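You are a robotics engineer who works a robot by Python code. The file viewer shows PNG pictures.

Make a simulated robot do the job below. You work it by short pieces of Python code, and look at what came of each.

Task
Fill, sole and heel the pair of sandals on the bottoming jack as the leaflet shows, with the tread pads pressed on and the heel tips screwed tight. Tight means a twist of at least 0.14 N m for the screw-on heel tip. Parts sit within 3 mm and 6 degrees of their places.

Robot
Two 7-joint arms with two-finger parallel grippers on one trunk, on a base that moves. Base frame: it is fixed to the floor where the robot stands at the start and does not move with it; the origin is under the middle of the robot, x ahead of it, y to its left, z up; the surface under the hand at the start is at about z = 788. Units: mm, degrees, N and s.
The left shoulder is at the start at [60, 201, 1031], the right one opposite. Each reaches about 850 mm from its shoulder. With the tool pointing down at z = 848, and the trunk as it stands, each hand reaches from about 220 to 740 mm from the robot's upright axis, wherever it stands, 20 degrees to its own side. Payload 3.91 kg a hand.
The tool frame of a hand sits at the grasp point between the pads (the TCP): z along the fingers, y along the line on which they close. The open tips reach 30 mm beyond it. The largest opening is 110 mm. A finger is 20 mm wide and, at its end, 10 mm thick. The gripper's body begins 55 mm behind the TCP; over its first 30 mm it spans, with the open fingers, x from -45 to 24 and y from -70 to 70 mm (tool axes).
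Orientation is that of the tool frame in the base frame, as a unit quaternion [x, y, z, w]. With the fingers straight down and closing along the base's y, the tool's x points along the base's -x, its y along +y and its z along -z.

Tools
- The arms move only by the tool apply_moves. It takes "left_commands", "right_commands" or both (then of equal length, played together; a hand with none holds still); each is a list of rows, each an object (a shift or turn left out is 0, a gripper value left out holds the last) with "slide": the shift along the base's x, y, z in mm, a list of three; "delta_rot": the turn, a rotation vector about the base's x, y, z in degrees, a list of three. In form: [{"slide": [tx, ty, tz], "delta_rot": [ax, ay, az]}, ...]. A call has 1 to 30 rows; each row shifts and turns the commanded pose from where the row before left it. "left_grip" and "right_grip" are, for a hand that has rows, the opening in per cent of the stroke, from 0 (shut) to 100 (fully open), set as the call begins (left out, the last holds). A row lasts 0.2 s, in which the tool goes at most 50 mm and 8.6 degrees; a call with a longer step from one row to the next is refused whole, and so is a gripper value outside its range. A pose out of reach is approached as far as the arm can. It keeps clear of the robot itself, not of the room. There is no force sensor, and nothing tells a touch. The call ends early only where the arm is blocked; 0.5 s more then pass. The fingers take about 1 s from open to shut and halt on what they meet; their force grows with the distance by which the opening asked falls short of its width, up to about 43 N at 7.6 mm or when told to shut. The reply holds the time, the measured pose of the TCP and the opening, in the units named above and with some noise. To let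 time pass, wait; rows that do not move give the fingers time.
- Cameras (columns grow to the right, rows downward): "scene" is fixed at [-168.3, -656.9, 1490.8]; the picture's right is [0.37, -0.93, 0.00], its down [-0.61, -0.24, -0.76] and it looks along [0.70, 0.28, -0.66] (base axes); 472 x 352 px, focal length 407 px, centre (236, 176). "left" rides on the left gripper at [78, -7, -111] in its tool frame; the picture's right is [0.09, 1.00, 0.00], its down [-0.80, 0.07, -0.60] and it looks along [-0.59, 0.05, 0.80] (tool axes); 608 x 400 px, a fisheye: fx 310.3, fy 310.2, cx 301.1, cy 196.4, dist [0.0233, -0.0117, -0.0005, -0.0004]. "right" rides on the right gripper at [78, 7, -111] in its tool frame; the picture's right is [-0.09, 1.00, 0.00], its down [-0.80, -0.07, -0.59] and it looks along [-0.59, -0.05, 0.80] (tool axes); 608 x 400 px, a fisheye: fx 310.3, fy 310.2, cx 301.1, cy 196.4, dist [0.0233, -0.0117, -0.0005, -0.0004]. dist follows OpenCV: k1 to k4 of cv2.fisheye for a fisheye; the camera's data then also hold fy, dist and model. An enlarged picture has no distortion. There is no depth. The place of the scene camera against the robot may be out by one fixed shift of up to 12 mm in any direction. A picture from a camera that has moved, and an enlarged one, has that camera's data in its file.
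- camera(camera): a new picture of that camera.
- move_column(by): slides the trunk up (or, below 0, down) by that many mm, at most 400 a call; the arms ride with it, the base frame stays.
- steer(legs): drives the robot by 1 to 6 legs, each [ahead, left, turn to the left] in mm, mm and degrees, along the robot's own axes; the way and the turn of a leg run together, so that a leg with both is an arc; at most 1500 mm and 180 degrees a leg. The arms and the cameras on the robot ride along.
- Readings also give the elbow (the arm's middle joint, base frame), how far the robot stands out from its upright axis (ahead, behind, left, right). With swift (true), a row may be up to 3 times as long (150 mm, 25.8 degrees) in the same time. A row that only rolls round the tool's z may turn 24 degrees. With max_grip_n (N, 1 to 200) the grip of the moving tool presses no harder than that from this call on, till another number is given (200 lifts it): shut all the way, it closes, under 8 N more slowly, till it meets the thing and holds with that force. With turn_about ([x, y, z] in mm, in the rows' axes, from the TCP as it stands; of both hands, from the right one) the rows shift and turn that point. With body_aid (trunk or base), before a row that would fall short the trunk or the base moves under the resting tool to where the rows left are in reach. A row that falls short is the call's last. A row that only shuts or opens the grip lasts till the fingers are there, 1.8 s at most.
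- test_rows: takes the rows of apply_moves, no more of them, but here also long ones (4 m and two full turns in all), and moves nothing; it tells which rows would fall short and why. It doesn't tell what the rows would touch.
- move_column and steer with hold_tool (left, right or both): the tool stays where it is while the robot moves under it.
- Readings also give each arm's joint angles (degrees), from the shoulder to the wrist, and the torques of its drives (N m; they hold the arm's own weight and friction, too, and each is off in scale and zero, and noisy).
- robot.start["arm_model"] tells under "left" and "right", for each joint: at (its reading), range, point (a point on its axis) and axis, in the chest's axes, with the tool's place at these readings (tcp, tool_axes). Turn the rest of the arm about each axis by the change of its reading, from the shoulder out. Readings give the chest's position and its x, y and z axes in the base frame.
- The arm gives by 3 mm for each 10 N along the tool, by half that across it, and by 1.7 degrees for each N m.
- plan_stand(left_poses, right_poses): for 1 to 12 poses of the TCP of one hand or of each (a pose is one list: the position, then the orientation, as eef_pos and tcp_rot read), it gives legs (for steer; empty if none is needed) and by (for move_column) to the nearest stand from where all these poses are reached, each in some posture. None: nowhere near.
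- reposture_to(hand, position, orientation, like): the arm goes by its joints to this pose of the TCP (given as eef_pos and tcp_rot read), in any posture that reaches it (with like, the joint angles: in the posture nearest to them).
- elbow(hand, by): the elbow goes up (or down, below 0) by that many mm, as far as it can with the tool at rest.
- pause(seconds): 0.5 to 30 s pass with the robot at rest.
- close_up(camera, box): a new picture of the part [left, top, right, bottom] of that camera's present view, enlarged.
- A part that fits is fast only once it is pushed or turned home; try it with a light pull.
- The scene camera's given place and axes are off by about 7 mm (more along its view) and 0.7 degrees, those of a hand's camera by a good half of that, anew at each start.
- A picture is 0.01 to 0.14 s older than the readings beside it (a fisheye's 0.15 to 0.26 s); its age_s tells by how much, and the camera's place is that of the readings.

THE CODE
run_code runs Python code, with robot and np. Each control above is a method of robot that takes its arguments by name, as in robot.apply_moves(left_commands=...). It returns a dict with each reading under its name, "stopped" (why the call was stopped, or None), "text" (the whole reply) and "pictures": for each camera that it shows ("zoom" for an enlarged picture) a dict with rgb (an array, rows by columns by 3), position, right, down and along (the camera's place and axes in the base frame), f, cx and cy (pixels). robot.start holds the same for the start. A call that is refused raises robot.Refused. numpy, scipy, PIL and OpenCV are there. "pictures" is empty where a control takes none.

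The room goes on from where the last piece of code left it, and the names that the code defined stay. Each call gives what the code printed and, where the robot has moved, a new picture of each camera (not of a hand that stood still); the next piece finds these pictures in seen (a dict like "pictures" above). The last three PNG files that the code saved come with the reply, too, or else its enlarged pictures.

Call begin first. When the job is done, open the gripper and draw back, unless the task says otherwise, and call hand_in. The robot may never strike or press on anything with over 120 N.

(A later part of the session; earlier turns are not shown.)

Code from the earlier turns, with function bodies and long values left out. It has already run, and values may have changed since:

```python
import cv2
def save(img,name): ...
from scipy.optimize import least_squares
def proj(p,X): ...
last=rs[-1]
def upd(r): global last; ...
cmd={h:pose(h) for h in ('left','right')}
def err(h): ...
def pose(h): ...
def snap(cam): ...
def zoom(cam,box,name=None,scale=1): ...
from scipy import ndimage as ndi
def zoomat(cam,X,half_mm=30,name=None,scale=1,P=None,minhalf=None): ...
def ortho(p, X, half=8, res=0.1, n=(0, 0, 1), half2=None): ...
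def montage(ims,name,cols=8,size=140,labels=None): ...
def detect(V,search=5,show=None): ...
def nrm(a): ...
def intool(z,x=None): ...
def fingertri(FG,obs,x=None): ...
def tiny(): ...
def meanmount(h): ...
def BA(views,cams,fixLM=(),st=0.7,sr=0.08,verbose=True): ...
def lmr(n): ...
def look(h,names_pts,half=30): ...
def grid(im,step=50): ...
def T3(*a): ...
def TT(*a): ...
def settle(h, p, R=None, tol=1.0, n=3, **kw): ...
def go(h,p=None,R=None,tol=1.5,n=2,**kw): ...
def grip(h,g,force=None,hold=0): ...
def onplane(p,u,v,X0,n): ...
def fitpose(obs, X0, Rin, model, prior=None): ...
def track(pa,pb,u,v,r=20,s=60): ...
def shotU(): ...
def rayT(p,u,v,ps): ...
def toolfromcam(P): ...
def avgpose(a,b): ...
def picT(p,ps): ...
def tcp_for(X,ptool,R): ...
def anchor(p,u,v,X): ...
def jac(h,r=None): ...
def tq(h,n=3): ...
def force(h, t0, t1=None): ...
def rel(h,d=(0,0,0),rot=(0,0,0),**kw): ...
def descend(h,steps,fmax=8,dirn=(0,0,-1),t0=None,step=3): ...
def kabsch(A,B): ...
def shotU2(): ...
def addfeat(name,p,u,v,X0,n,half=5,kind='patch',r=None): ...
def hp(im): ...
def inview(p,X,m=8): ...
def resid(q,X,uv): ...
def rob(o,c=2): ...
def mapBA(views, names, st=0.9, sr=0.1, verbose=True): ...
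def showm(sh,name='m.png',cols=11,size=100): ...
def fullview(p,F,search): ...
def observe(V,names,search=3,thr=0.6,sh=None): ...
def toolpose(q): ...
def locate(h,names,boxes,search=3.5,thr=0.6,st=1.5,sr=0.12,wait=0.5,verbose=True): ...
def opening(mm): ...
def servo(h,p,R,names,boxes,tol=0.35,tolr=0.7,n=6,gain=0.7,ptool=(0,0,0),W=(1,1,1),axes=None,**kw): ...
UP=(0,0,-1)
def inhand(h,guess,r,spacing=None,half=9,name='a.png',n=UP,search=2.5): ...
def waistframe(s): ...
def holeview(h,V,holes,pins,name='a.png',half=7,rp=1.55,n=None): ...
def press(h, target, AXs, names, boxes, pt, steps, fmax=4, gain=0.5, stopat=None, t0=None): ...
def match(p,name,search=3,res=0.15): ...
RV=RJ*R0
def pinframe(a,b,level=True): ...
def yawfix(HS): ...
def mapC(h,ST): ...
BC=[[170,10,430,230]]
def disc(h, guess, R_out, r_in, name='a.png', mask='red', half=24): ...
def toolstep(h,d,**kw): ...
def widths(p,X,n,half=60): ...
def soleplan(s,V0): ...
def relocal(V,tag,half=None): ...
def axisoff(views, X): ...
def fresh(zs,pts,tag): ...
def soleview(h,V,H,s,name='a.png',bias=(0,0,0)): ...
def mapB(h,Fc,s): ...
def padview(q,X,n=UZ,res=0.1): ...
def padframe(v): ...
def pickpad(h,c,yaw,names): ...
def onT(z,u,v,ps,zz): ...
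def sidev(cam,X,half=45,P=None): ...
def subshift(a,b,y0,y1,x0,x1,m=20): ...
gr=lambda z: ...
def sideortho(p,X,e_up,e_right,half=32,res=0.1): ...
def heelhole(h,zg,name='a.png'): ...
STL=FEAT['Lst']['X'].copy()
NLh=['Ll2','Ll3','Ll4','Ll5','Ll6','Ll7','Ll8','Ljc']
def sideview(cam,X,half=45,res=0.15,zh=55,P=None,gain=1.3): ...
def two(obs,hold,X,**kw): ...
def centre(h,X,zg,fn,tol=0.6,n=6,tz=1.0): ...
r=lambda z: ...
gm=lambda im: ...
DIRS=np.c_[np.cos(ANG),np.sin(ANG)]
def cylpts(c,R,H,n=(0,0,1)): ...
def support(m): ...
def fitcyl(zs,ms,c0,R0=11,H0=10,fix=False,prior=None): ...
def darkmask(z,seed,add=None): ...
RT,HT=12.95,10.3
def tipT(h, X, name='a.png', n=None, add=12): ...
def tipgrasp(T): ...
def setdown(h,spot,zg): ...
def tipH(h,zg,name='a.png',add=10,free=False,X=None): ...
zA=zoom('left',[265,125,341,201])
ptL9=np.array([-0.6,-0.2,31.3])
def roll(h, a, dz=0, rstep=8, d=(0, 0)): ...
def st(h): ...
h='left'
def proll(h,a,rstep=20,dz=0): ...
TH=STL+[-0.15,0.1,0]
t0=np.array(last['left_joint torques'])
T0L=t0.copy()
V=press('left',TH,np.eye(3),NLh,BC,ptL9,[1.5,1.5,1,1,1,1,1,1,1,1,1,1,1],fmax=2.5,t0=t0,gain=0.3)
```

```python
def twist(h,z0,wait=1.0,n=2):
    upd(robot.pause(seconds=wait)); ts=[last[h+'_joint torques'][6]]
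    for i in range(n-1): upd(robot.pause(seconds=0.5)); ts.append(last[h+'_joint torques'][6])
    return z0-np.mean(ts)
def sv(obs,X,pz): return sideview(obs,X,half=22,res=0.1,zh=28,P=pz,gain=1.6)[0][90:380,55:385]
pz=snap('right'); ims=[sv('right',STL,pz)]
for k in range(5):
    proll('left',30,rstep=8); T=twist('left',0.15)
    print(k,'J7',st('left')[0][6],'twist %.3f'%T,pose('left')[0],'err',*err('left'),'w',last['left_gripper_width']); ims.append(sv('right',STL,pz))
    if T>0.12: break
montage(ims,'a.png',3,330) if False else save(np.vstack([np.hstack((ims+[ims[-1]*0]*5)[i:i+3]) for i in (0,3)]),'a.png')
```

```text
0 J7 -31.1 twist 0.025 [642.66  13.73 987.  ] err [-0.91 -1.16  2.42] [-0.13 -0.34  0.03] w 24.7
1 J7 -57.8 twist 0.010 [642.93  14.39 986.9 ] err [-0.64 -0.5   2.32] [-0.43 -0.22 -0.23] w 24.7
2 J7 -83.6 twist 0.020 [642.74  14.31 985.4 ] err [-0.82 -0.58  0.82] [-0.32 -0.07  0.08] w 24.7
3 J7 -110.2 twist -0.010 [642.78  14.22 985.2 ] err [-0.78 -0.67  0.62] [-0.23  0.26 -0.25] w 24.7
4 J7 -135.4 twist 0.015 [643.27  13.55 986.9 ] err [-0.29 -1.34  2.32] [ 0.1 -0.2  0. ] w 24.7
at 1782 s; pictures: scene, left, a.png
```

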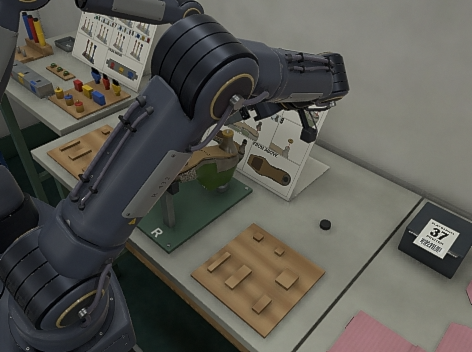

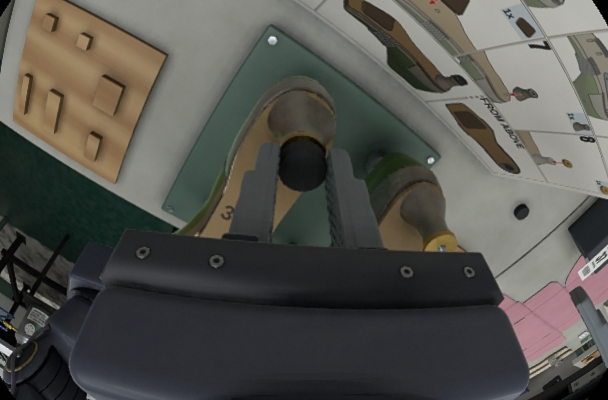

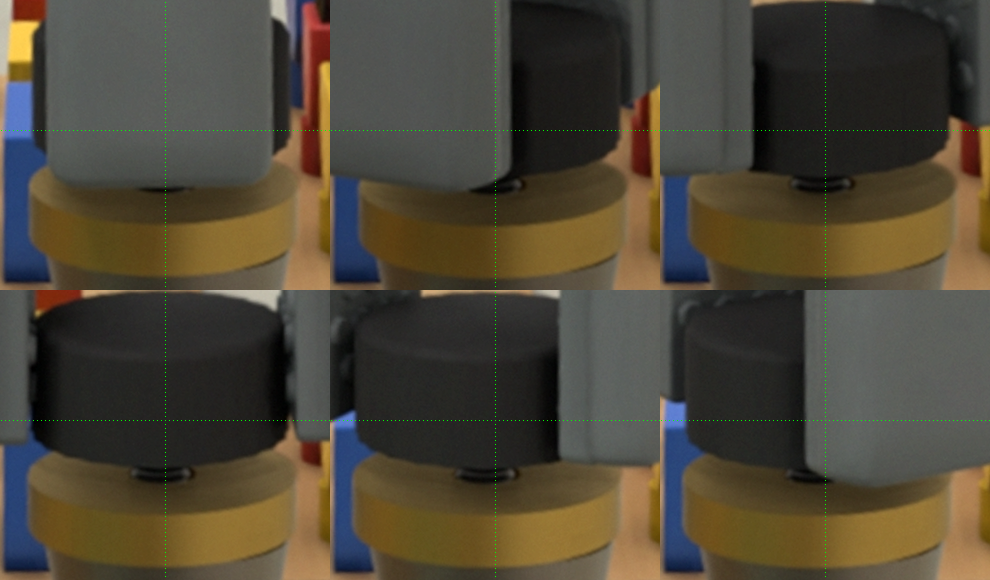

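```python
rel('left',(0,0,1.5),step=2); grip('left',opening(40),hold=2); upd(robot.pause(seconds=0.5))
ims=[sv('right',STL,pz)]
c=tipH('left',21,'b.png',free=True)
for k in range(3): proll('left',-100,rstep=12)
upd(robot.pause(seconds=0.8)); ims.append(sv('right',STL,pz))
c=tipH('left',21,'c.png',free=True); print(pose('left')[0],cmd['left'][0],st('left'))
save(np.hstack(ims),'a.png')
```

```text
left grip -> 39.4 None err [-1.76  0.12 -0.78] [-0.41  0.3   0.12]
tip [ 5.1   0.26 13.59] free [ 5.61  0.17 12.72] res 4.4
tip [ 5.38  0.61 15.9 ] free [ 5.82  0.52 15.16] res 4.3
[641.49  15.52 984.7 ] [643.56  14.89 986.08] (array([-55.1,  75. , -90.9,  74.5,  56.8,  87.6, 130.9]), 0.14)
at 1791 s; pictures: scene, left, b.png, c.png, a.png
```

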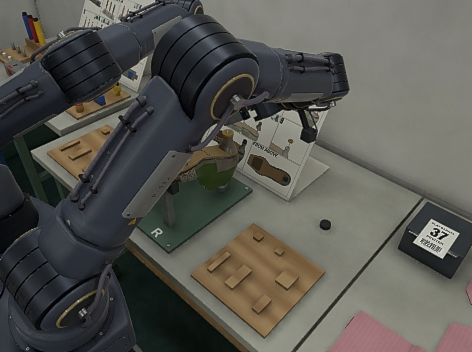

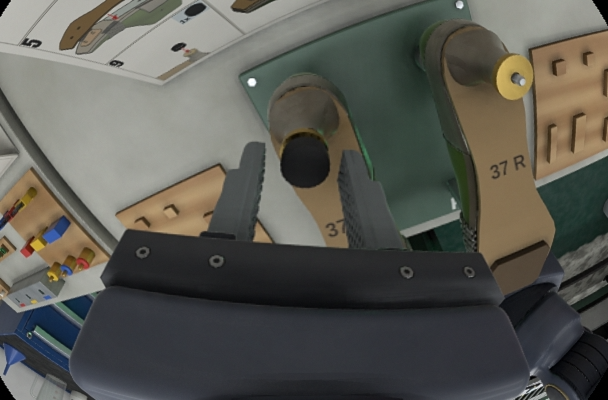

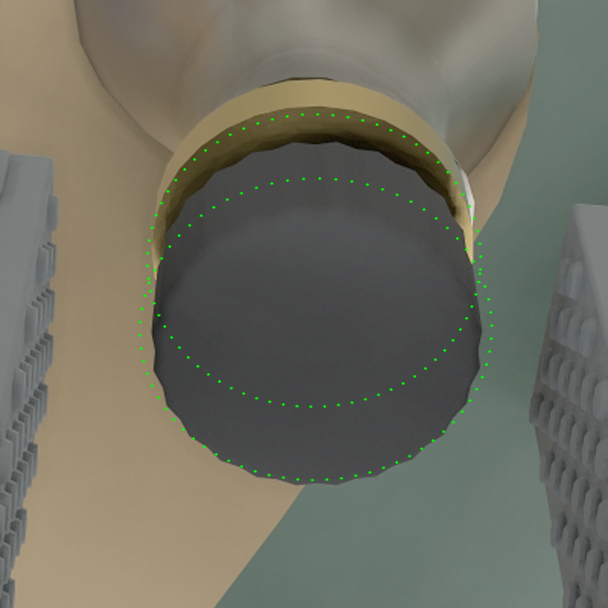

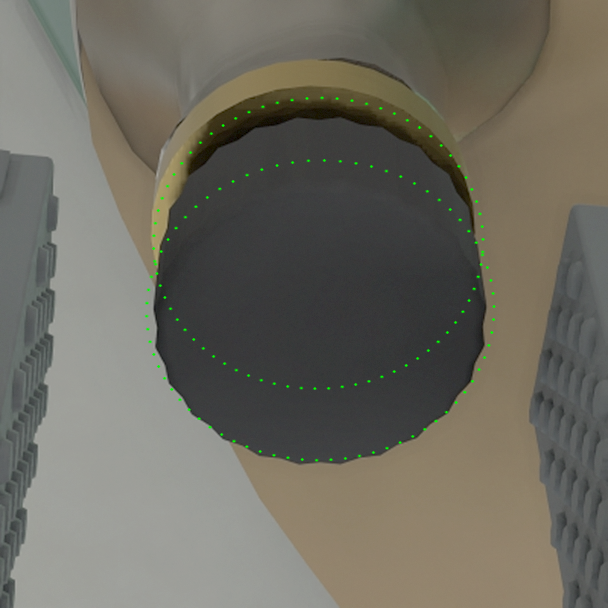

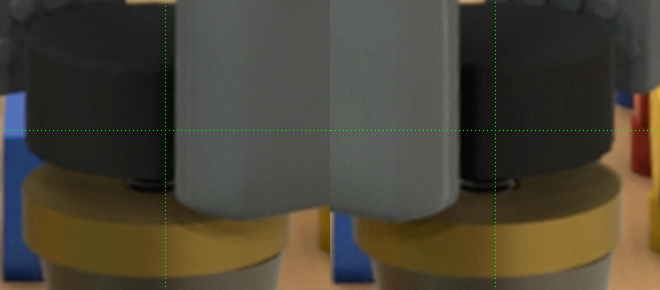

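```python
def tipH2(h,zg,name='b.png',add=10,w=1.0):
    X=np.array([0,0,zg],float); P=intool(snap(h)); z=intool(zoomat(h,X+[0,0,5],24,P=P))
    g=cv2.GaussianBlur(z['rgb'].astype(np.float32),(0,0),1.0); s=proj(z,X).round().astype(int)
    col=np.median(g[s[1]-10:s[1]+10,s[0]-10:s[0]+10].reshape(-1,3),0)
    d=g-col; m=(d.max(2)<add+3)&(np.abs(d[...,0]-d[...,2])<9)&(np.abs(d[...,1]-d[...,0])<7)
    m=ndi.binary_opening(m,iterations=3); lab,n=ndi.label(m); m=ndi.binary_fill_holes(lab==lab[s[1],s[0]])
    k=DIRS[:,1]>-0.05; S=support(m)[k]
    def res(x,w): return np.r_[(proj(z,cylpts(x,RT,0.0,UP))@DIRS[k].T).max(0)-S,(x[2]-zg)*w]
    o=least_squares(res,X,args=(w*4,),loss='soft_l1',f_scale=1.5); o2=least_squares(res,X,args=(0,),loss='soft_l1',f_scale=1.5)
    x=o.x; im=gm(z['rgb']); im[m^ndi.binary_erosion(m)]=(255,0,0)
    for u in proj(z,cylpts(x,RT,0,UP)): cv2.circle(im,(int(u[0]*16),int(u[1]*16)),12,(0,255,0),-1,cv2.LINE_AA,4)
    if name: save(im,name)
    print('  tip',o.x,'free',o2.x,'res %.1f'%np.abs(o2.fun).mean()); return dict(X=x,z=z,free=o2.x,res=np.abs(o2.fun).mean())
c=tipH2('left',19.2)
```

```text
tip [ 2.06  1.   20.12] free [ 1.38  1.09 21.06] res 0.4
at 1791 s; pictures: b.png
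```

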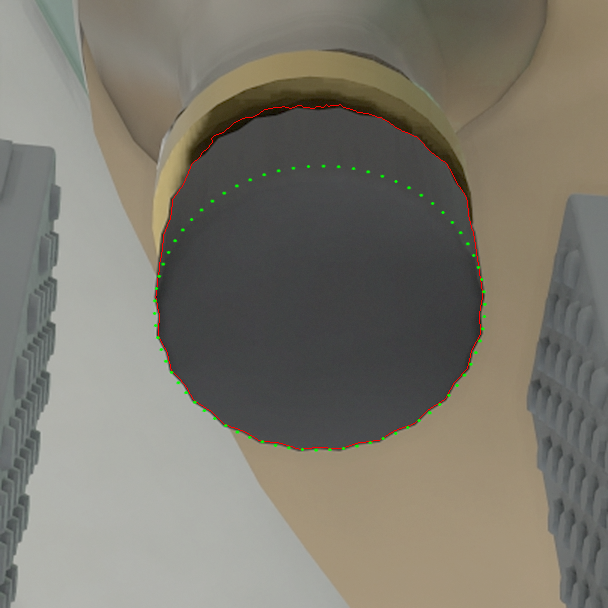

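```python
def rimfit(z,zg,add=10,R=None):
    X=np.array([0,0,zg],float); R=R or RT
    g=cv2.GaussianBlur(z['rgb'].astype(np.float32),(0,0),1.0); s=proj(z,X).round().astype(int)
    col=np.median(g[s[1]-10:s[1]+10,s[0]-10:s[0]+10].reshape(-1,3),0)
    d=g-col; m=(d.max(2)<add+3)&(np.abs(d[...,0]-d[...,2])<9)&(np.abs(d[...,1]-d[...,0])<7)
    m=ndi.binary_opening(m,iterations=3); lab,n=ndi.label(m); m=ndi.binary_fill_holes(lab==lab[s[1],s[0]])
    k=DIRS[:,1]>-0.05; S=support(m)[k]
    def res(x,w): return np.r_[(proj(z,cylpts(x,R,0.0,UP))@DIRS[k].T).max(0)-S,(x[2]-zg)*w]
    return least_squares(res,X,args=(50,)).x,least_squares(res,X,args=(0,),loss='soft_l1',f_scale=1.5).x
print(rimfit(intool(zA),20.9))
```

```text
(array([-0.01,  0.11, 20.9 ]), array([ 0.29,  0.07, 20.5 ]))
at 1791 s; pictures: none, as the robot has not moved
```

```python
def recentre(h,ztop,zg=20.7,tol=0.55,n=5):
    for i in range(n):
        upd(robot.pause(seconds=0.5)); ps=pose(h); c=tipH2(h,ps[0][2]-ztop); e=c['X']-[0,0,zg]
        c['ok']=np.abs(e[:2]).max()<tol and abs(e[2])<0.9
        if c['ok'] or i==n-1: return c
        assert np.abs(e).max()<6 and c['res']<2.5
        rel(h,ps[1].apply(e*0.6),step=3)
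def stroke(h,obs,X,z0,angles,pitch=1.0,Tmax=0.12,pre=0.0):
    pz=snap(obs); ims=[]; T=0
    if pre: rel(h,(0,0,-pre),step=2)
    for a in angles:
        proll(h,a,rstep=8,dz=-pitch*a/360); T=twist(h,z0)
        print('J7',st(h)[0][6],'twist %.3f'%T,pose(h)[0],'err',*err(h),'w',last[h+'_gripper_width']); ims.append(sv(obs,X,pz))
        if T>Tmax: break
    k=len(ims); n=4; ims+= [ims[0]*0]*((-k)%n)
    save(np.vstack([np.hstack(ims[i:i+n]) for i in range(0,len(ims),n)]),'a.png'); return T,k
c=recentre('left',965.0); print(c['ok'])
grip('left',0,force=12,hold=3)
stroke('left','right',STL,0.15,[30]*10,pre=0.7)
```

```text
tip [ 2.03  1.   20.19] free [ 1.49  1.07 20.94] res 0.4
  tip [ 0.18 -0.23 21.32] free [-0.02 -0.21 21.6 ] res 0.4
True
left grip -> 25.3 None err [-1.92  0.51 -0.98] [ 0.23  0.1  -0.07]
J7 103.4 twist -0.015 [642.58  13.92 985.2 ] err [-1.77  0.14 -0.39] [ 0.18  0.18 -0.16] w 25.3
J7 75.6 twist -0.005 [642.6  12.3 987.4] err [-1.75 -1.48  1.89] [ 0.29 -0.19 -0.18] w 25.3
J7 48.6 twist -0.040 [642.8   12.06 987.3 ] err [-1.55 -1.72  1.87] [ 0.32 -0.02 -0.14] w 25.3
J7 21.2 twist -0.040 [642.79  11.84 987.2 ] err [-1.56 -1.94  1.86] [ 0.36 -0.2  -0.11] w 25.3
J7 -5.4 twist -0.005 [644.03  12.24 986.  ] err [-0.32 -1.54  0.74] [-0.14  0.09  0.09] w 25.3
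J7 -31.7 twist -0.025 [644.04  12.47 986.  ] err [-0.31 -1.31  0.82] [0.01 0.11 0.03] w 25.3
J7 -57.9 twist -0.025 [643.99  12.34 985.9 ] err [-0.36 -1.44  0.81] [0.04 0.11 0.01] w 25.3
J7 -83.4 twist -0.010 [642.72  12.79 987.4 ] err [-1.63 -0.99  2.39] [-0.03  0.16 -0.02] w 25.3
J7 -109.4 twist -0.025 [644.28  13.21 987.  ] err [-0.07 -0.57  2.07] [0.26 0.23 0.12] w 25.3
J7 -136.2 twist -0.010 [644.59  13.23 986.8 ] err [ 0.24 -0.55  1.96] [ 0.1   0.31 -0.22] w 25.3
at 1823 s; pictures: scene, left, b.png, a.png
```

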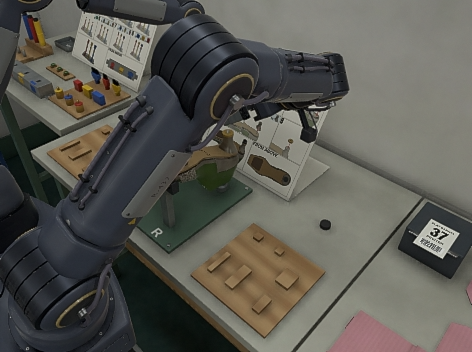

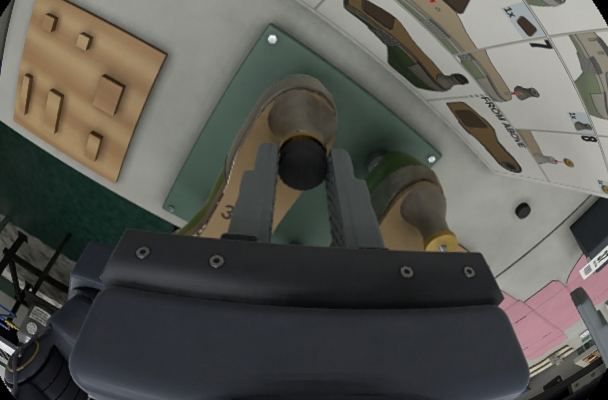

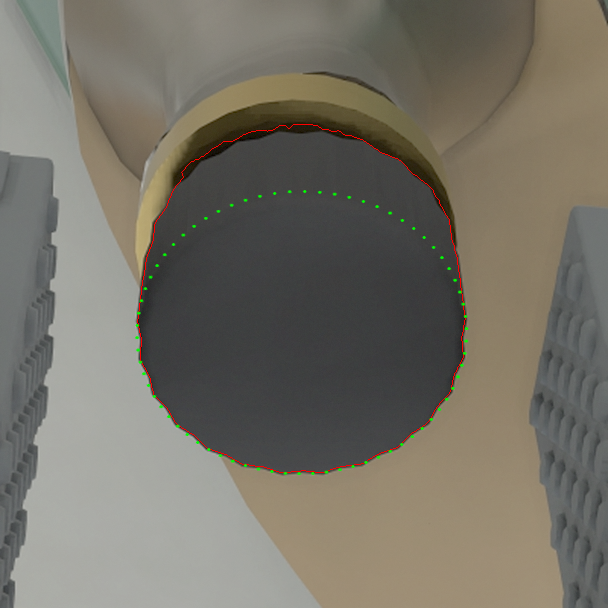

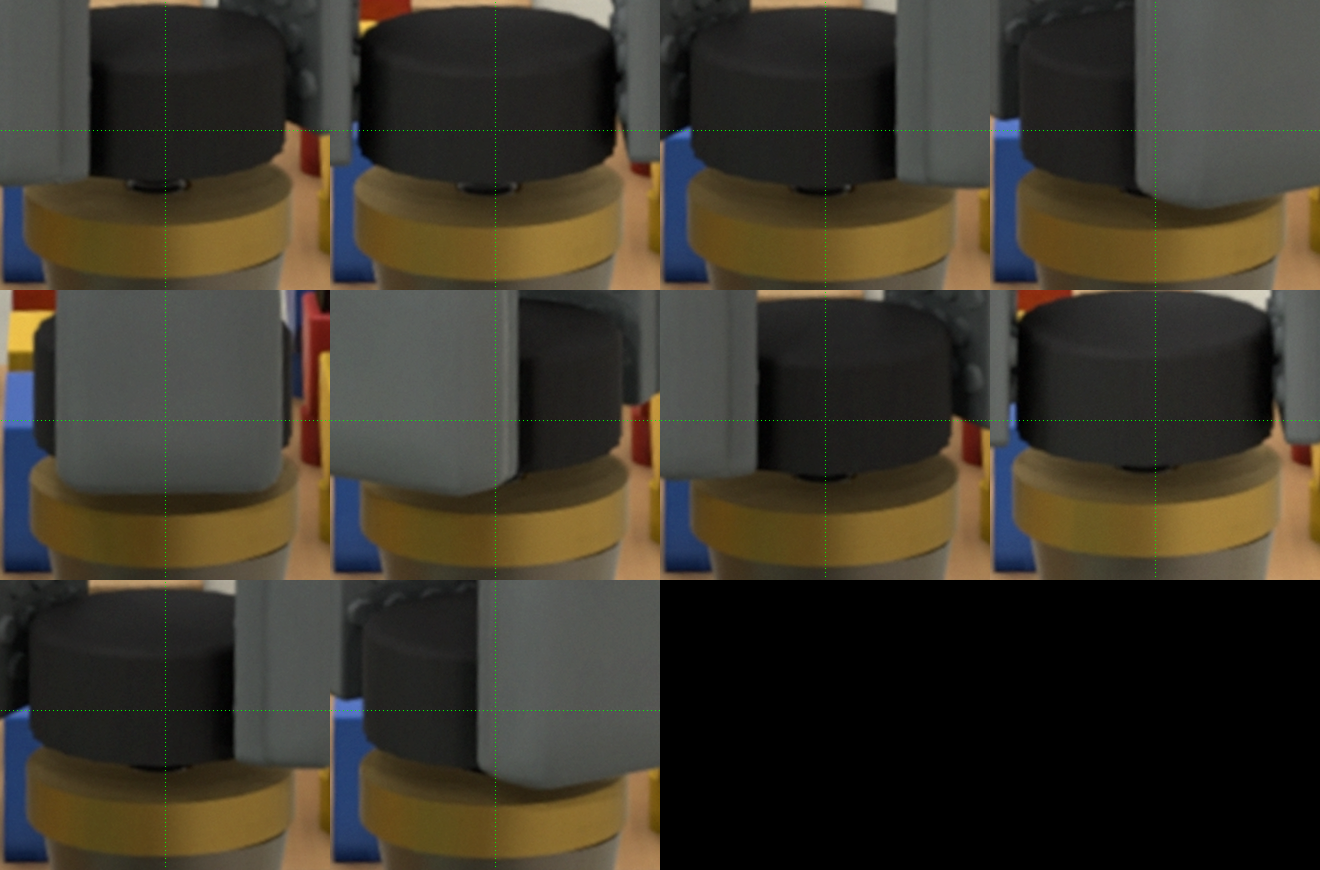

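```python
def rewind(h,ztop,force=12):
    rel(h,(0,0,1.0),step=2); grip(h,opening(40),hold=2)
    for k in range(3): proll(h,-100,rstep=12)
    c=recentre(h,ztop); print('centred',c['ok']); assert np.abs(c['X'][:2]).max()<1.0
    grip(h,0,force=force,hold=3)
rewind('left',964.1); T,k=stroke('left','right',STL,0.15,[60]*5,pitch=1.2,pre=0.7)
if T<0.1:
    rewind('left',963.1); T,k=stroke('left','right',STL,0.15,[60,60,30,30,60,30,30],pitch=1.2,pre=0.7)
```

```text
left grip -> 40.5 None err [ 0.27 -0.86  1.46] [ 0.2   0.36 -0.22]
  tip [-0.21  0.25 22.85] free [-0.31  0.26 23.  ] res 0.5
  tip [-0.98 -0.44 21.56] free [-0.75 -0.47 21.27] res 0.3
  tip [ 0.36 -0.14 20.98] free [-0.25 -0.07 21.81] res 0.4
centred True
left grip -> 25.2 None err [-1.   -0.77  0.06] [ 0.36  0.21 -0.48]
J7 75.4 twist -0.010 [643.18  11.68 985.3 ] err [-0.59 -2.55  2.16] [ 0.29 -0.19 -0.02] w 25.2
J7 20.9 twist 0.015 [642.6   11.76 985.1 ] err [-1.17 -2.46  2.16] [ 0.06 -0.61 -0.22] w 25.2
J7 -31.7 twist -0.015 [642.85  11.43 985.  ] err [-0.92 -2.79  2.26] [-0.01 -0.11 -0.17] w 25.2
J7 -84.0 twist 0.005 [641.77  13.8  984.  ] err [-2.01 -0.43  1.46] [-0.25  0.03 -0.18] w 25.2
J7 -136.9 twist -0.010 [643.49  14.08 983.7 ] err [-0.28 -0.15  1.36] [-0.    0.26 -0.45] w 25.2
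left grip -> 40.1 None err [-0.32 -0.06  1.56] [-0.16  0.31 -0.45]
  tip [-0.53 -1.49 22.51] free [-0.87 -1.45 22.98] res 0.4
  tip [-0.81 -0.03 21.29] free [-0.98 -0.01 21.51] res 0.5
  tip [-0.17  0.46 20.9 ] free [-0.17  0.46 20.9 ] res 0.3
centred True
left grip -> 24.8 None err [-0.77 -0.79  2.4 ] [ 0.12  0.11 -0.17]
J7 75.6 twist -0.035 [642.99  13.98 984.1 ] err [-0.5  -1.44  3.1 ] [ 0.35 -0.09 -0.02] w 24.8
J7 20.4 twist 0.005 [643.02  14.42 983.9 ] err [-0.47 -0.99  3.1 ] [-0.05 -0.41 -0.22] w 25.0
J7 -6.3 twist 0.020 [642.95  14.07 983.7 ] err [-0.54 -1.35  3.  ] [ 0.07 -0.34 -0.38] w 25.0
J7 -32.7 twist -0.045 [643.05  15.41 982.3 ] err [-0.44 -0.01  1.7 ] [-0.34  0.02 -0.22] w 25.0
J7 -84.2 twist -0.015 [644.2   15.77 983.3 ] err [0.71 0.36 2.9 ] [-0.16 -0.03 -0.34] w 25.0
J7 -110.4 twist 0.010 [641.96  14.64 983.4 ] err [-1.53 -0.78  3.1 ] [-0.09 -0.24 -0.5 ] w 25.0
J7 -136.5 twist -0.010 [642.45  14.51 982.6 ] err [-1.04 -0.91  2.4 ] [0.05 0.15 0.  ] w 25.0
at 1890 s; pictures: scene, b.png, a.png
```

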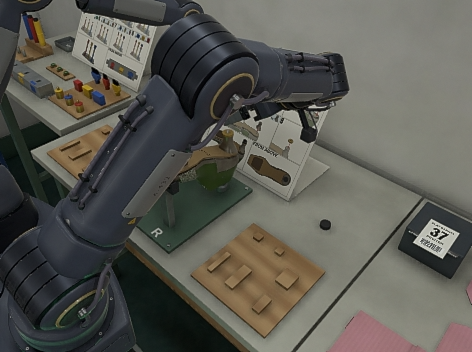

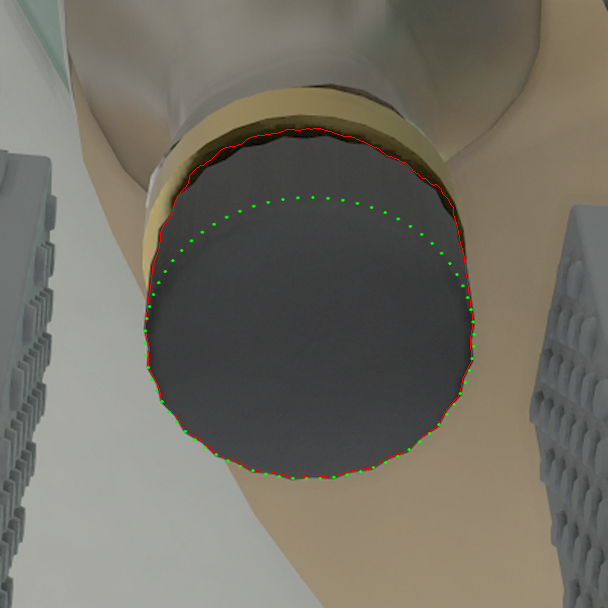

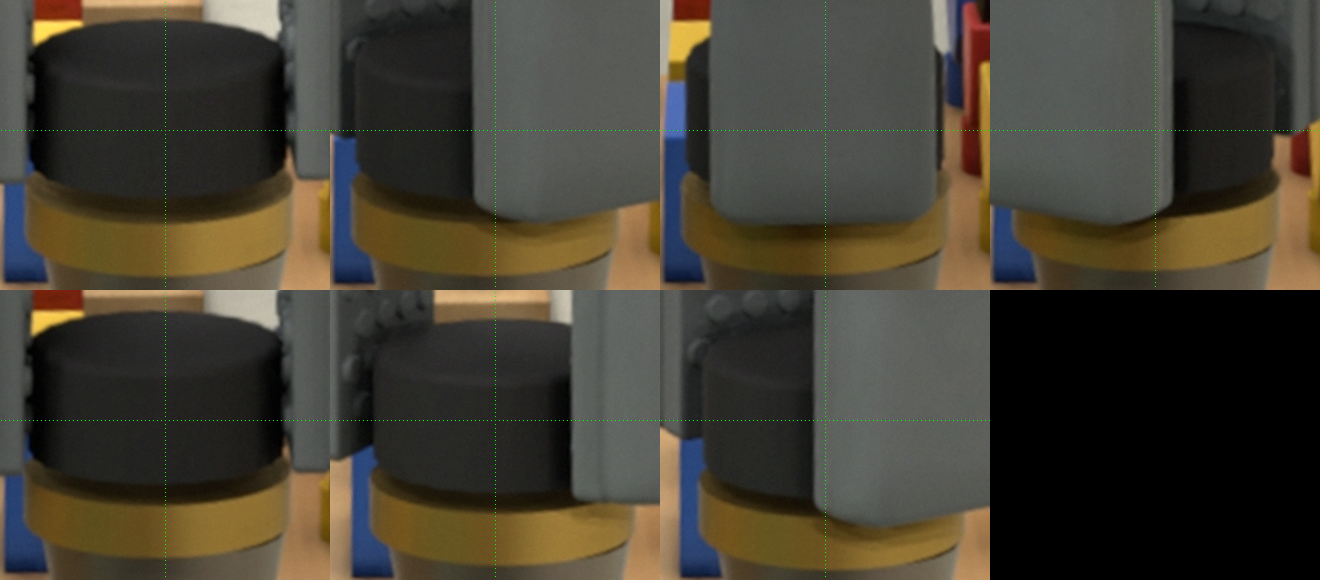

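```python
rewind('left',962.2); T,k=stroke('left','right',STL,0.15,[30]*10,pitch=1.2,pre=0.0,Tmax=0.08); print(T,k)
```

```text
left grip -> 40.3 None err [-0.3  -1.14  3.1 ] [0.1  0.05 0.  ]
  tip [-0.41  0.42 22.19] free [-0.21  0.4  21.93] res 0.4
  tip [ 0.06  0.82 21.57] free [ 0.47  0.76 21.01] res 0.4
  tip [-0.31  0.87 22.02] free [ 0.04  0.83 21.53] res 0.4
  tip [ 0.47 -0.39 19.85] free [ 0.05 -0.35 20.41] res 0.4
centred True
left grip -> 25.5 None err [ 0.52 -1.69  2.9 ] [ 0.23 -0.01 -0.33]
J7 102.4 twist 0.005 [643.   12.9 981.8] err [ 0.48 -1.6   2.9 ] [ 0.55 -0.18 -0.48] w 25.5
J7 74.8 twist 0.005 [643.33  13.15 981.7 ] err [ 0.81 -1.35  2.9 ] [ 0.23 -0.28 -0.59] w 25.5
J7 47.2 twist 0.010 [641.5   13.91 983.9 ] err [-1.02 -0.59  5.2 ] [ 0.47 -0.35 -0.5 ] w 25.5
J7 20.5 twist 0.015 [641.69  13.98 983.8 ] err [-0.83 -0.51  5.2 ] [ 0.21 -0.41 -0.22] w 25.5
J7 -6.3 twist 0.010 [641.6   13.95 983.8 ] err [-0.92 -0.55  5.3 ] [-0.13 -0.5  -0.25] w 25.4
J7 -32.8 twist -0.025 [642.42  12.99 981.8 ] err [-0.1  -1.51  3.4 ] [-0.14 -0.45 -0.48] w 25.3
J7 -59.1 twist -0.010 [642.55  13.47 981.7 ] err [ 0.03 -1.03  3.4 ] [-0.36 -0.   -0.48] w 25.3
J7 -85.1 twist -0.000 [642.68  14.72 980.6 ] err [0.16 0.22 2.4 ] [-0.25  0.03 -0.59] w 25.3
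J7 -111.3 twist -0.015 [643.13  14.69 980.6 ] err [0.61 0.19 2.5 ] [-0.08  0.09 -0.61] w 25.3
J7 -136.8 twist -0.000 [643.83  15.08 983.  ] err [1.31 0.58 5.  ] [-0.2  -0.1  -0.57] w 25.3
-2.7755575615628914e-17 10
at 1932 s; pictures: scene, b.png, a.png
```

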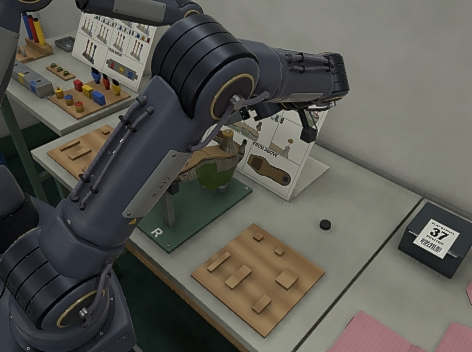

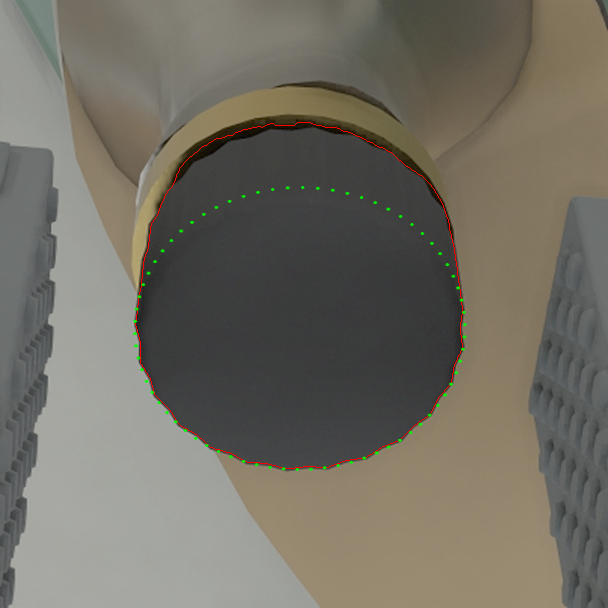

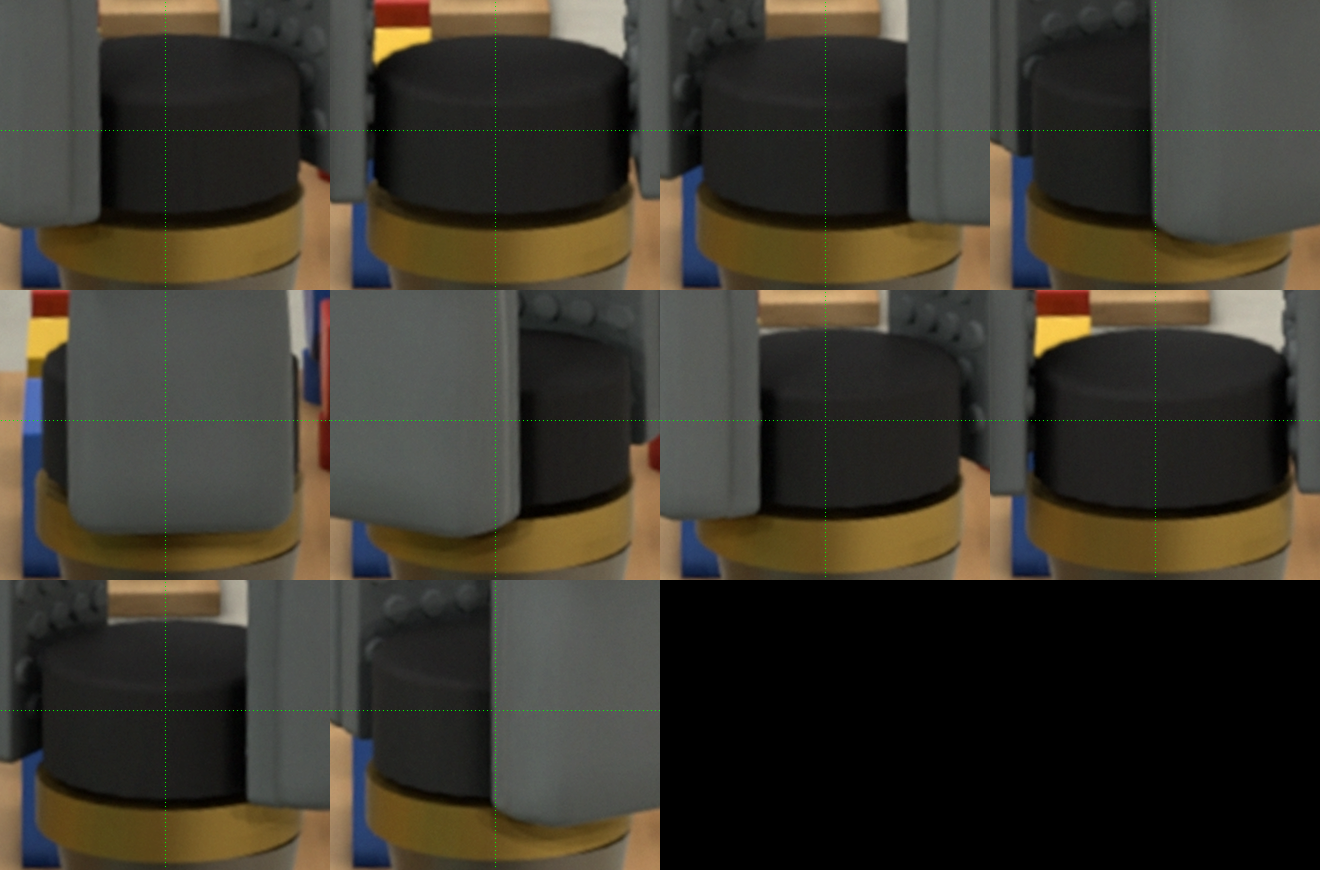

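```python
def rewind(h,ztop,force=12,zg=21.3,ang=300):
    rel(h,(0,0,1.0),step=2); grip(h,opening(40),hold=2)
    for k in range(3): proll(h,-ang/3,rstep=12)
    c=recentre(h,ztop,zg=zg,n=6); print('centred',c['ok']); assert np.abs(c['X'][:2]).max()<1.0
    grip(h,0,force=force,hold=3)
rewind('left',961.4); T,k=stroke('left','right',STL,0.15,[20]*15,pitch=1.0,pre=0.0,Tmax=0.07); print(T,k)
```

```text
left grip -> 40.3 None err [-0.6   0.77  3.  ] [0.3  0.41 0.  ]
  tip [-0.27 -0.32 22.48] free [-0.05 -0.34 22.19] res 0.3
  tip [ 0.65 -0.9  21.79] free [ 0.98 -0.93 21.35] res 0.3
  tip [ 0.22 -0.84 21.23] free [ 0.48 -0.87 20.88] res 0.3
  tip [-0.31  0.2  21.42] free [-0.18  0.18 21.24] res 0.3
centred True
left grip -> 24.9 None err [ 1.37 -0.57  4.56] [ 0.13  0.22 -0.33]
J7 111.8 twist -0.020 [644.6   14.53 982.5 ] err [ 1.17 -0.87  4.51] [ 0.27  0.17 -0.44] w 24.9
J7 92.9 twist -0.035 [643.24  13.11 983.8 ] err [-0.19 -2.3   5.87] [ 0.36 -0.03 -0.21] w 24.9
J7 75.0 twist -0.020 [642.79  14.98 982.6 ] err [-0.63 -0.43  4.72] [ 0.32  0.07 -0.18] w 24.9
J7 56.3 twist 0.030 [642.84  16.19 981.9 ] err [-0.59  0.78  4.08] [ 0.17 -0.16 -0.37] w 24.9
J7 38.7 twist 0.100 [642.26  14.44 982.3 ] err [-1.17 -0.97  4.54] [ 0.28 -0.37  0.15] w 24.9
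0.09999999999999999 5
at 1958 s; pictures: scene, left, b.png, a.png
```

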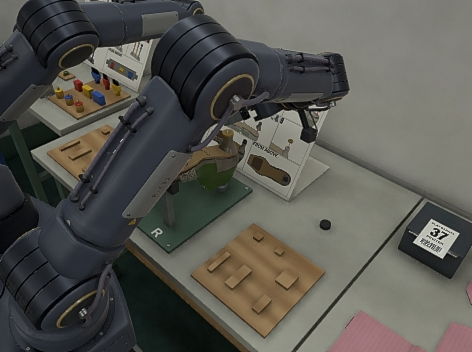

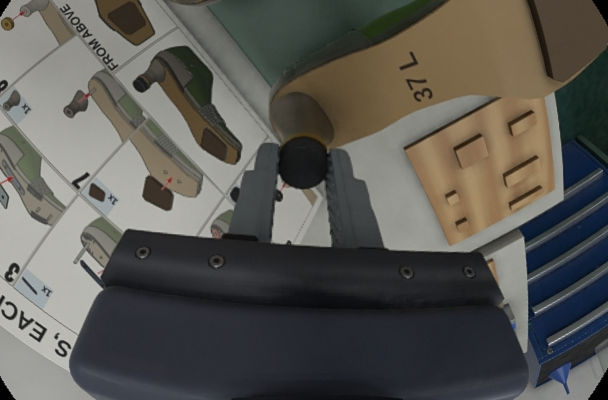

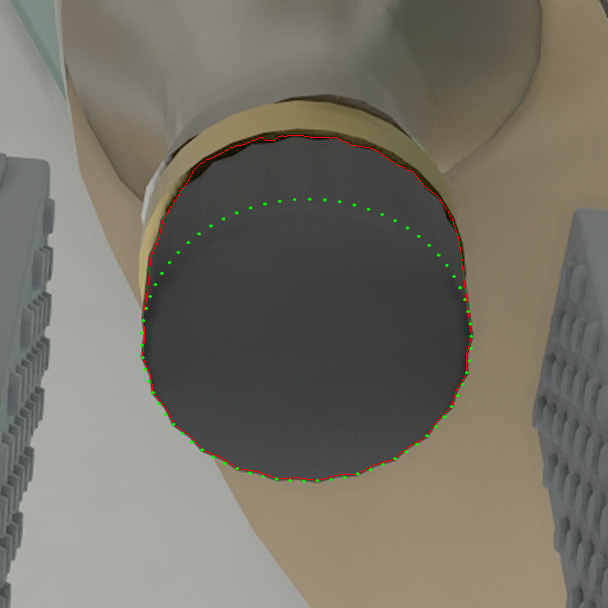

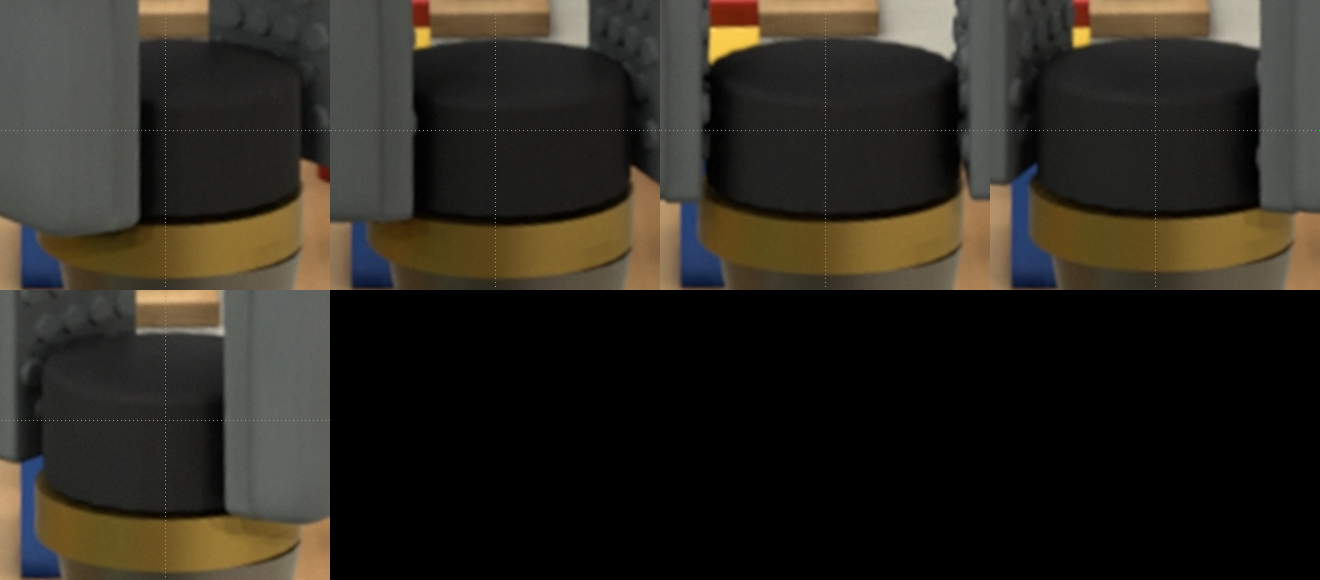

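```python
ims=[gm(zoom('left',[265,100,341,200])['rgb'])]
for k in range(10):
    proll('left',5,rstep=2.5); T=twist('left',0.15,n=3)
    print('J7',st('left')[0][6],'twist %.3f'%T,pose('left')[0],'err',*err('left'),'w',last['left_gripper_width']); ims.append(gm(zoom('left',[265,100,341,200])['rgb']))
    if T>0.215: break
save(np.hstack([ims[0],ims[len(ims)//2],ims[-1]]),'a.png')
```

```text
J7 33.9 twist 0.167 [642.23  13.99 982.3 ] err [-1.2  -1.42  4.54] [-0.25 -0.45 -0.03] w 25.0
J7 29.1 twist 0.127 [642.19  14.08 982.4 ] err [-1.24 -1.32  4.64] [ 0.28 -0.23 -0.17] w 25.0
J7 25.0 twist 0.080 [644.26  13.53 982.2 ] err [ 0.83 -1.88  4.44] [-0.06  0.1  -0.04] w 25.2
J7 20.2 twist 0.030 [643.29  15.08 982.5 ] err [-0.13 -0.33  4.74] [-0.2  -0.1  -0.34] w 25.1
J7 15.9 twist 0.097 [643.7   15.14 982.2 ] err [ 0.27 -0.27  4.44] [-0.37 -0.3  -0.04] w 25.3
J7 11.4 twist 0.127 [643.37  14.89 982.  ] err [-0.06 -0.51  4.24] [-0.23 -0.34 -0.32] w 25.0
J7 6.6 twist 0.113 [643.09  14.78 981.8 ] err [-0.33 -0.63  4.04] [ 0.11  0.04 -0.24] w 25.0
J7 2.3 twist 0.097 [642.95  14.07 982.5 ] err [-0.48 -1.34  4.74] [-0.04 -0.25 -0.18] w 25.0
J7 -1.8 twist 0.063 [642.75  13.77 982.6 ] err [-0.68 -1.63  4.84] [-0.05 -0.25 -0.14] w 24.9
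J7 -6.3 twist 0.073 [644.39  14.77 982.4 ] err [ 0.97 -0.63  4.64] [ 0.05 -0.22 -0.27] w 25.1
at 1985 s; pictures: scene, left, a.png
```

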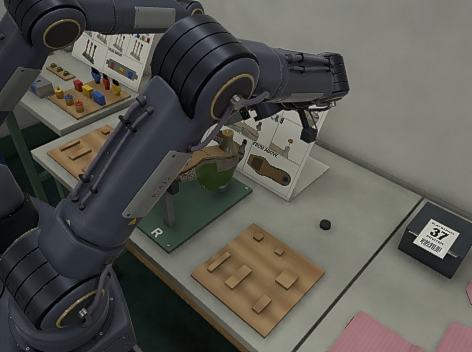

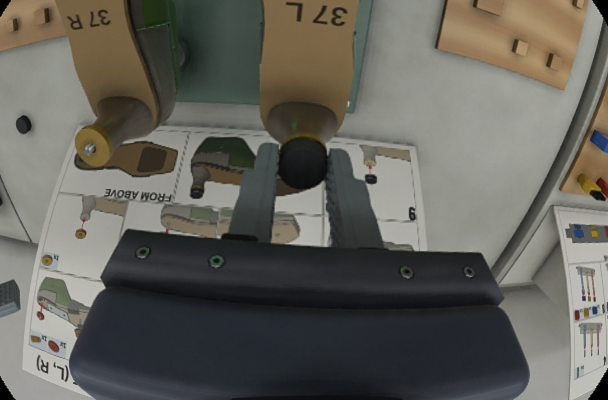

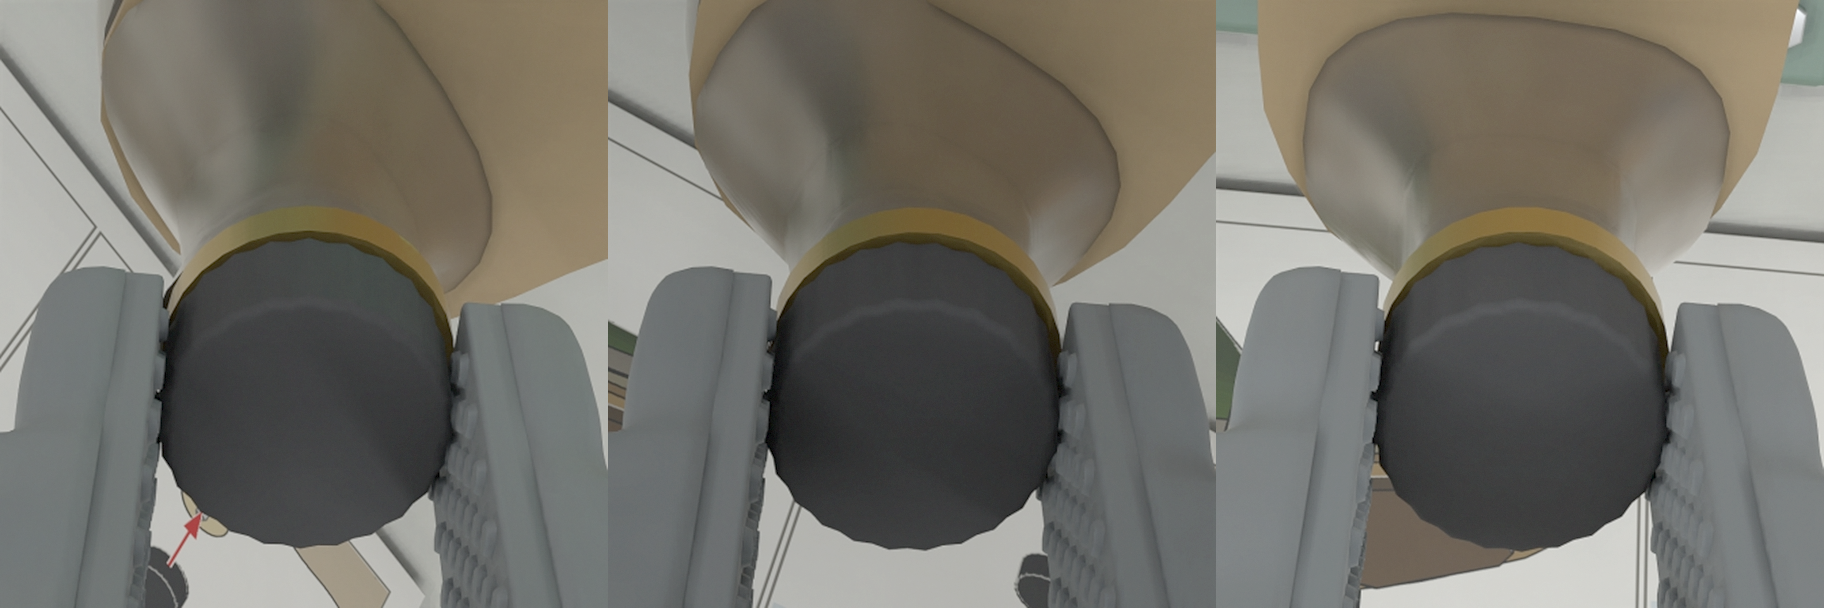

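```python
grip('left',0,force=25,hold=3); print(twist('left',0.15))
def knurl(h):
    z=intool(zoom(h,[265,125,341,201])); im,f=ortho(z,np.array([0,0,21.3]),16,0.05,UP); return gm(im)
def tighten(h,z0,steps,Tmax):
    ims=[knurl(h)]
    for a in steps:
        proll(h,a,rstep=1.5); ts=[z0-st(h)[1]]
        for i in range(3): upd(robot.pause(seconds=0.5)); ts.append(z0-st(h)[1])
        print('J7',st(h)[0][6],'twist',np.round(ts,2),'yaw err %.2f'%err(h)[1][2],'w',last[h+'_gripper_width']); ims.append(knurl(h))
        if np.mean(ts[2:])>Tmax: break
    save(np.vstack([im[440:620,90:550] for im in ims]),'a.png'); return np.mean(ts[2:])
T=tighten('left',0.15,[3]*7,0.22)
```

```text
left grip -> 25.0 None err [ 0.94 -0.32  4.64] [-0.06 -0.25 -0.13]
0.06999999999999999
J7 -8.6 twist [0.29 0.21 0.24 0.24] yaw err 0.17 w 25.0
at 1990 s; pictures: scene, a.png
```

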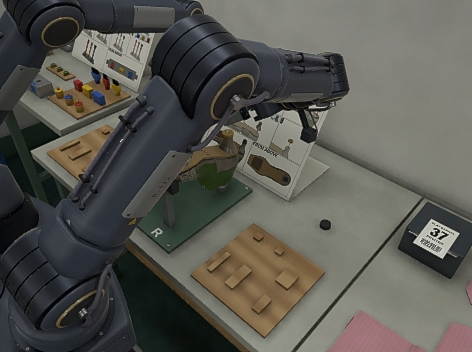

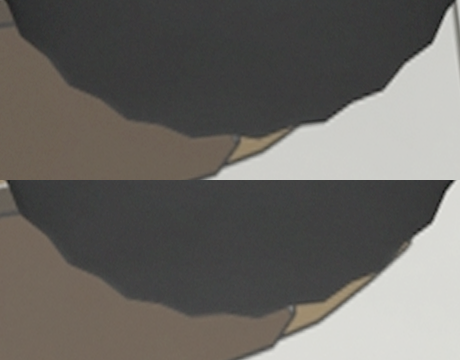

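```python
T=tighten('left',0.15,[1.5],0.22); print(T)
F=force('left',T0L); print('F',F)
grip('left',opening(44),hold=2); print('free twist',twist('left',0.15,n=3))
rel('left',(0,0,45),step=6); upd(robot.pause(seconds=0.6))
a,_,_=sideview('right',STL+[0,0,-25],half=45,res=0.15,zh=55); b,_,_=sideview('right',STL+[0,0,-5],half=21,res=0.07,zh=26,gain=1.6)
save(np.hstack([a,b]),'b.png')
```

```text
J7 -10.1 twist [0.29 0.29 0.23 0.23] yaw err 0.03 w 25.0
0.22999999999999998
F [ 4.48 -1.88 -0.1 ]
left grip -> 43.8 None err [-0.8  -0.28  5.54] [-0.02  0.11 -0.33]
free twist 0.0
Traceback (most recent call last):
  File "code192", line 6, in <module>
    save(np.hstack([a,b]),'b.png')
         ~~~~~~~~~^^^^^^^
ValueError: all the input array dimensions except for the concatenation axis must match exactly, but along dimension 0, the array at index 0 has size 601 and the array at index 1 has size 599
at 1998 s; pictures: scene, left, a.png
```

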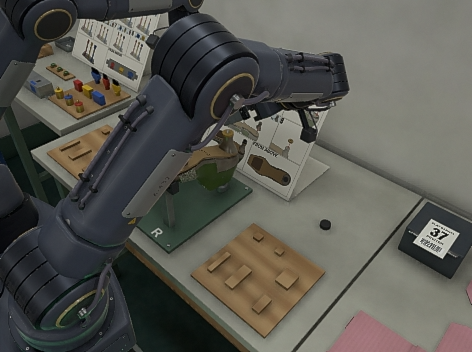

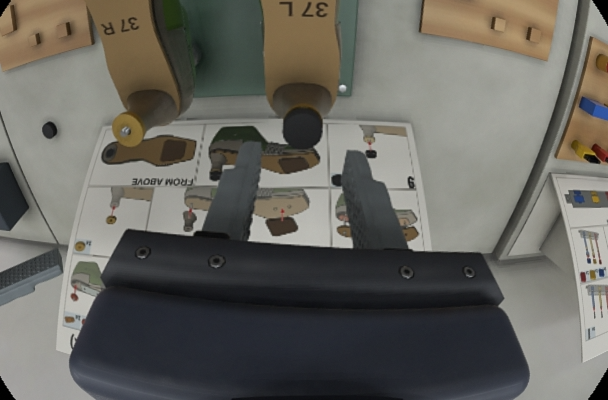

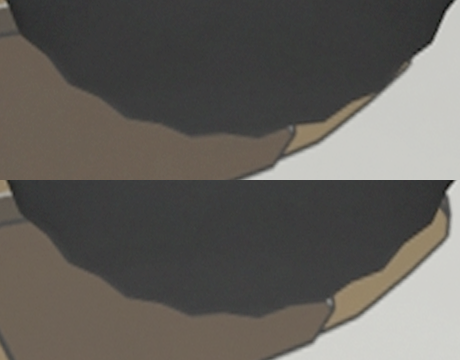

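```python
save(np.hstack([a[:599],b]),'b.png')
zt_=zoom('left',[250,70,356,176]); save(gm(zt_['rgb']),'a.png')
```

```text
at 1998 s; pictures: b.png, a.png
```

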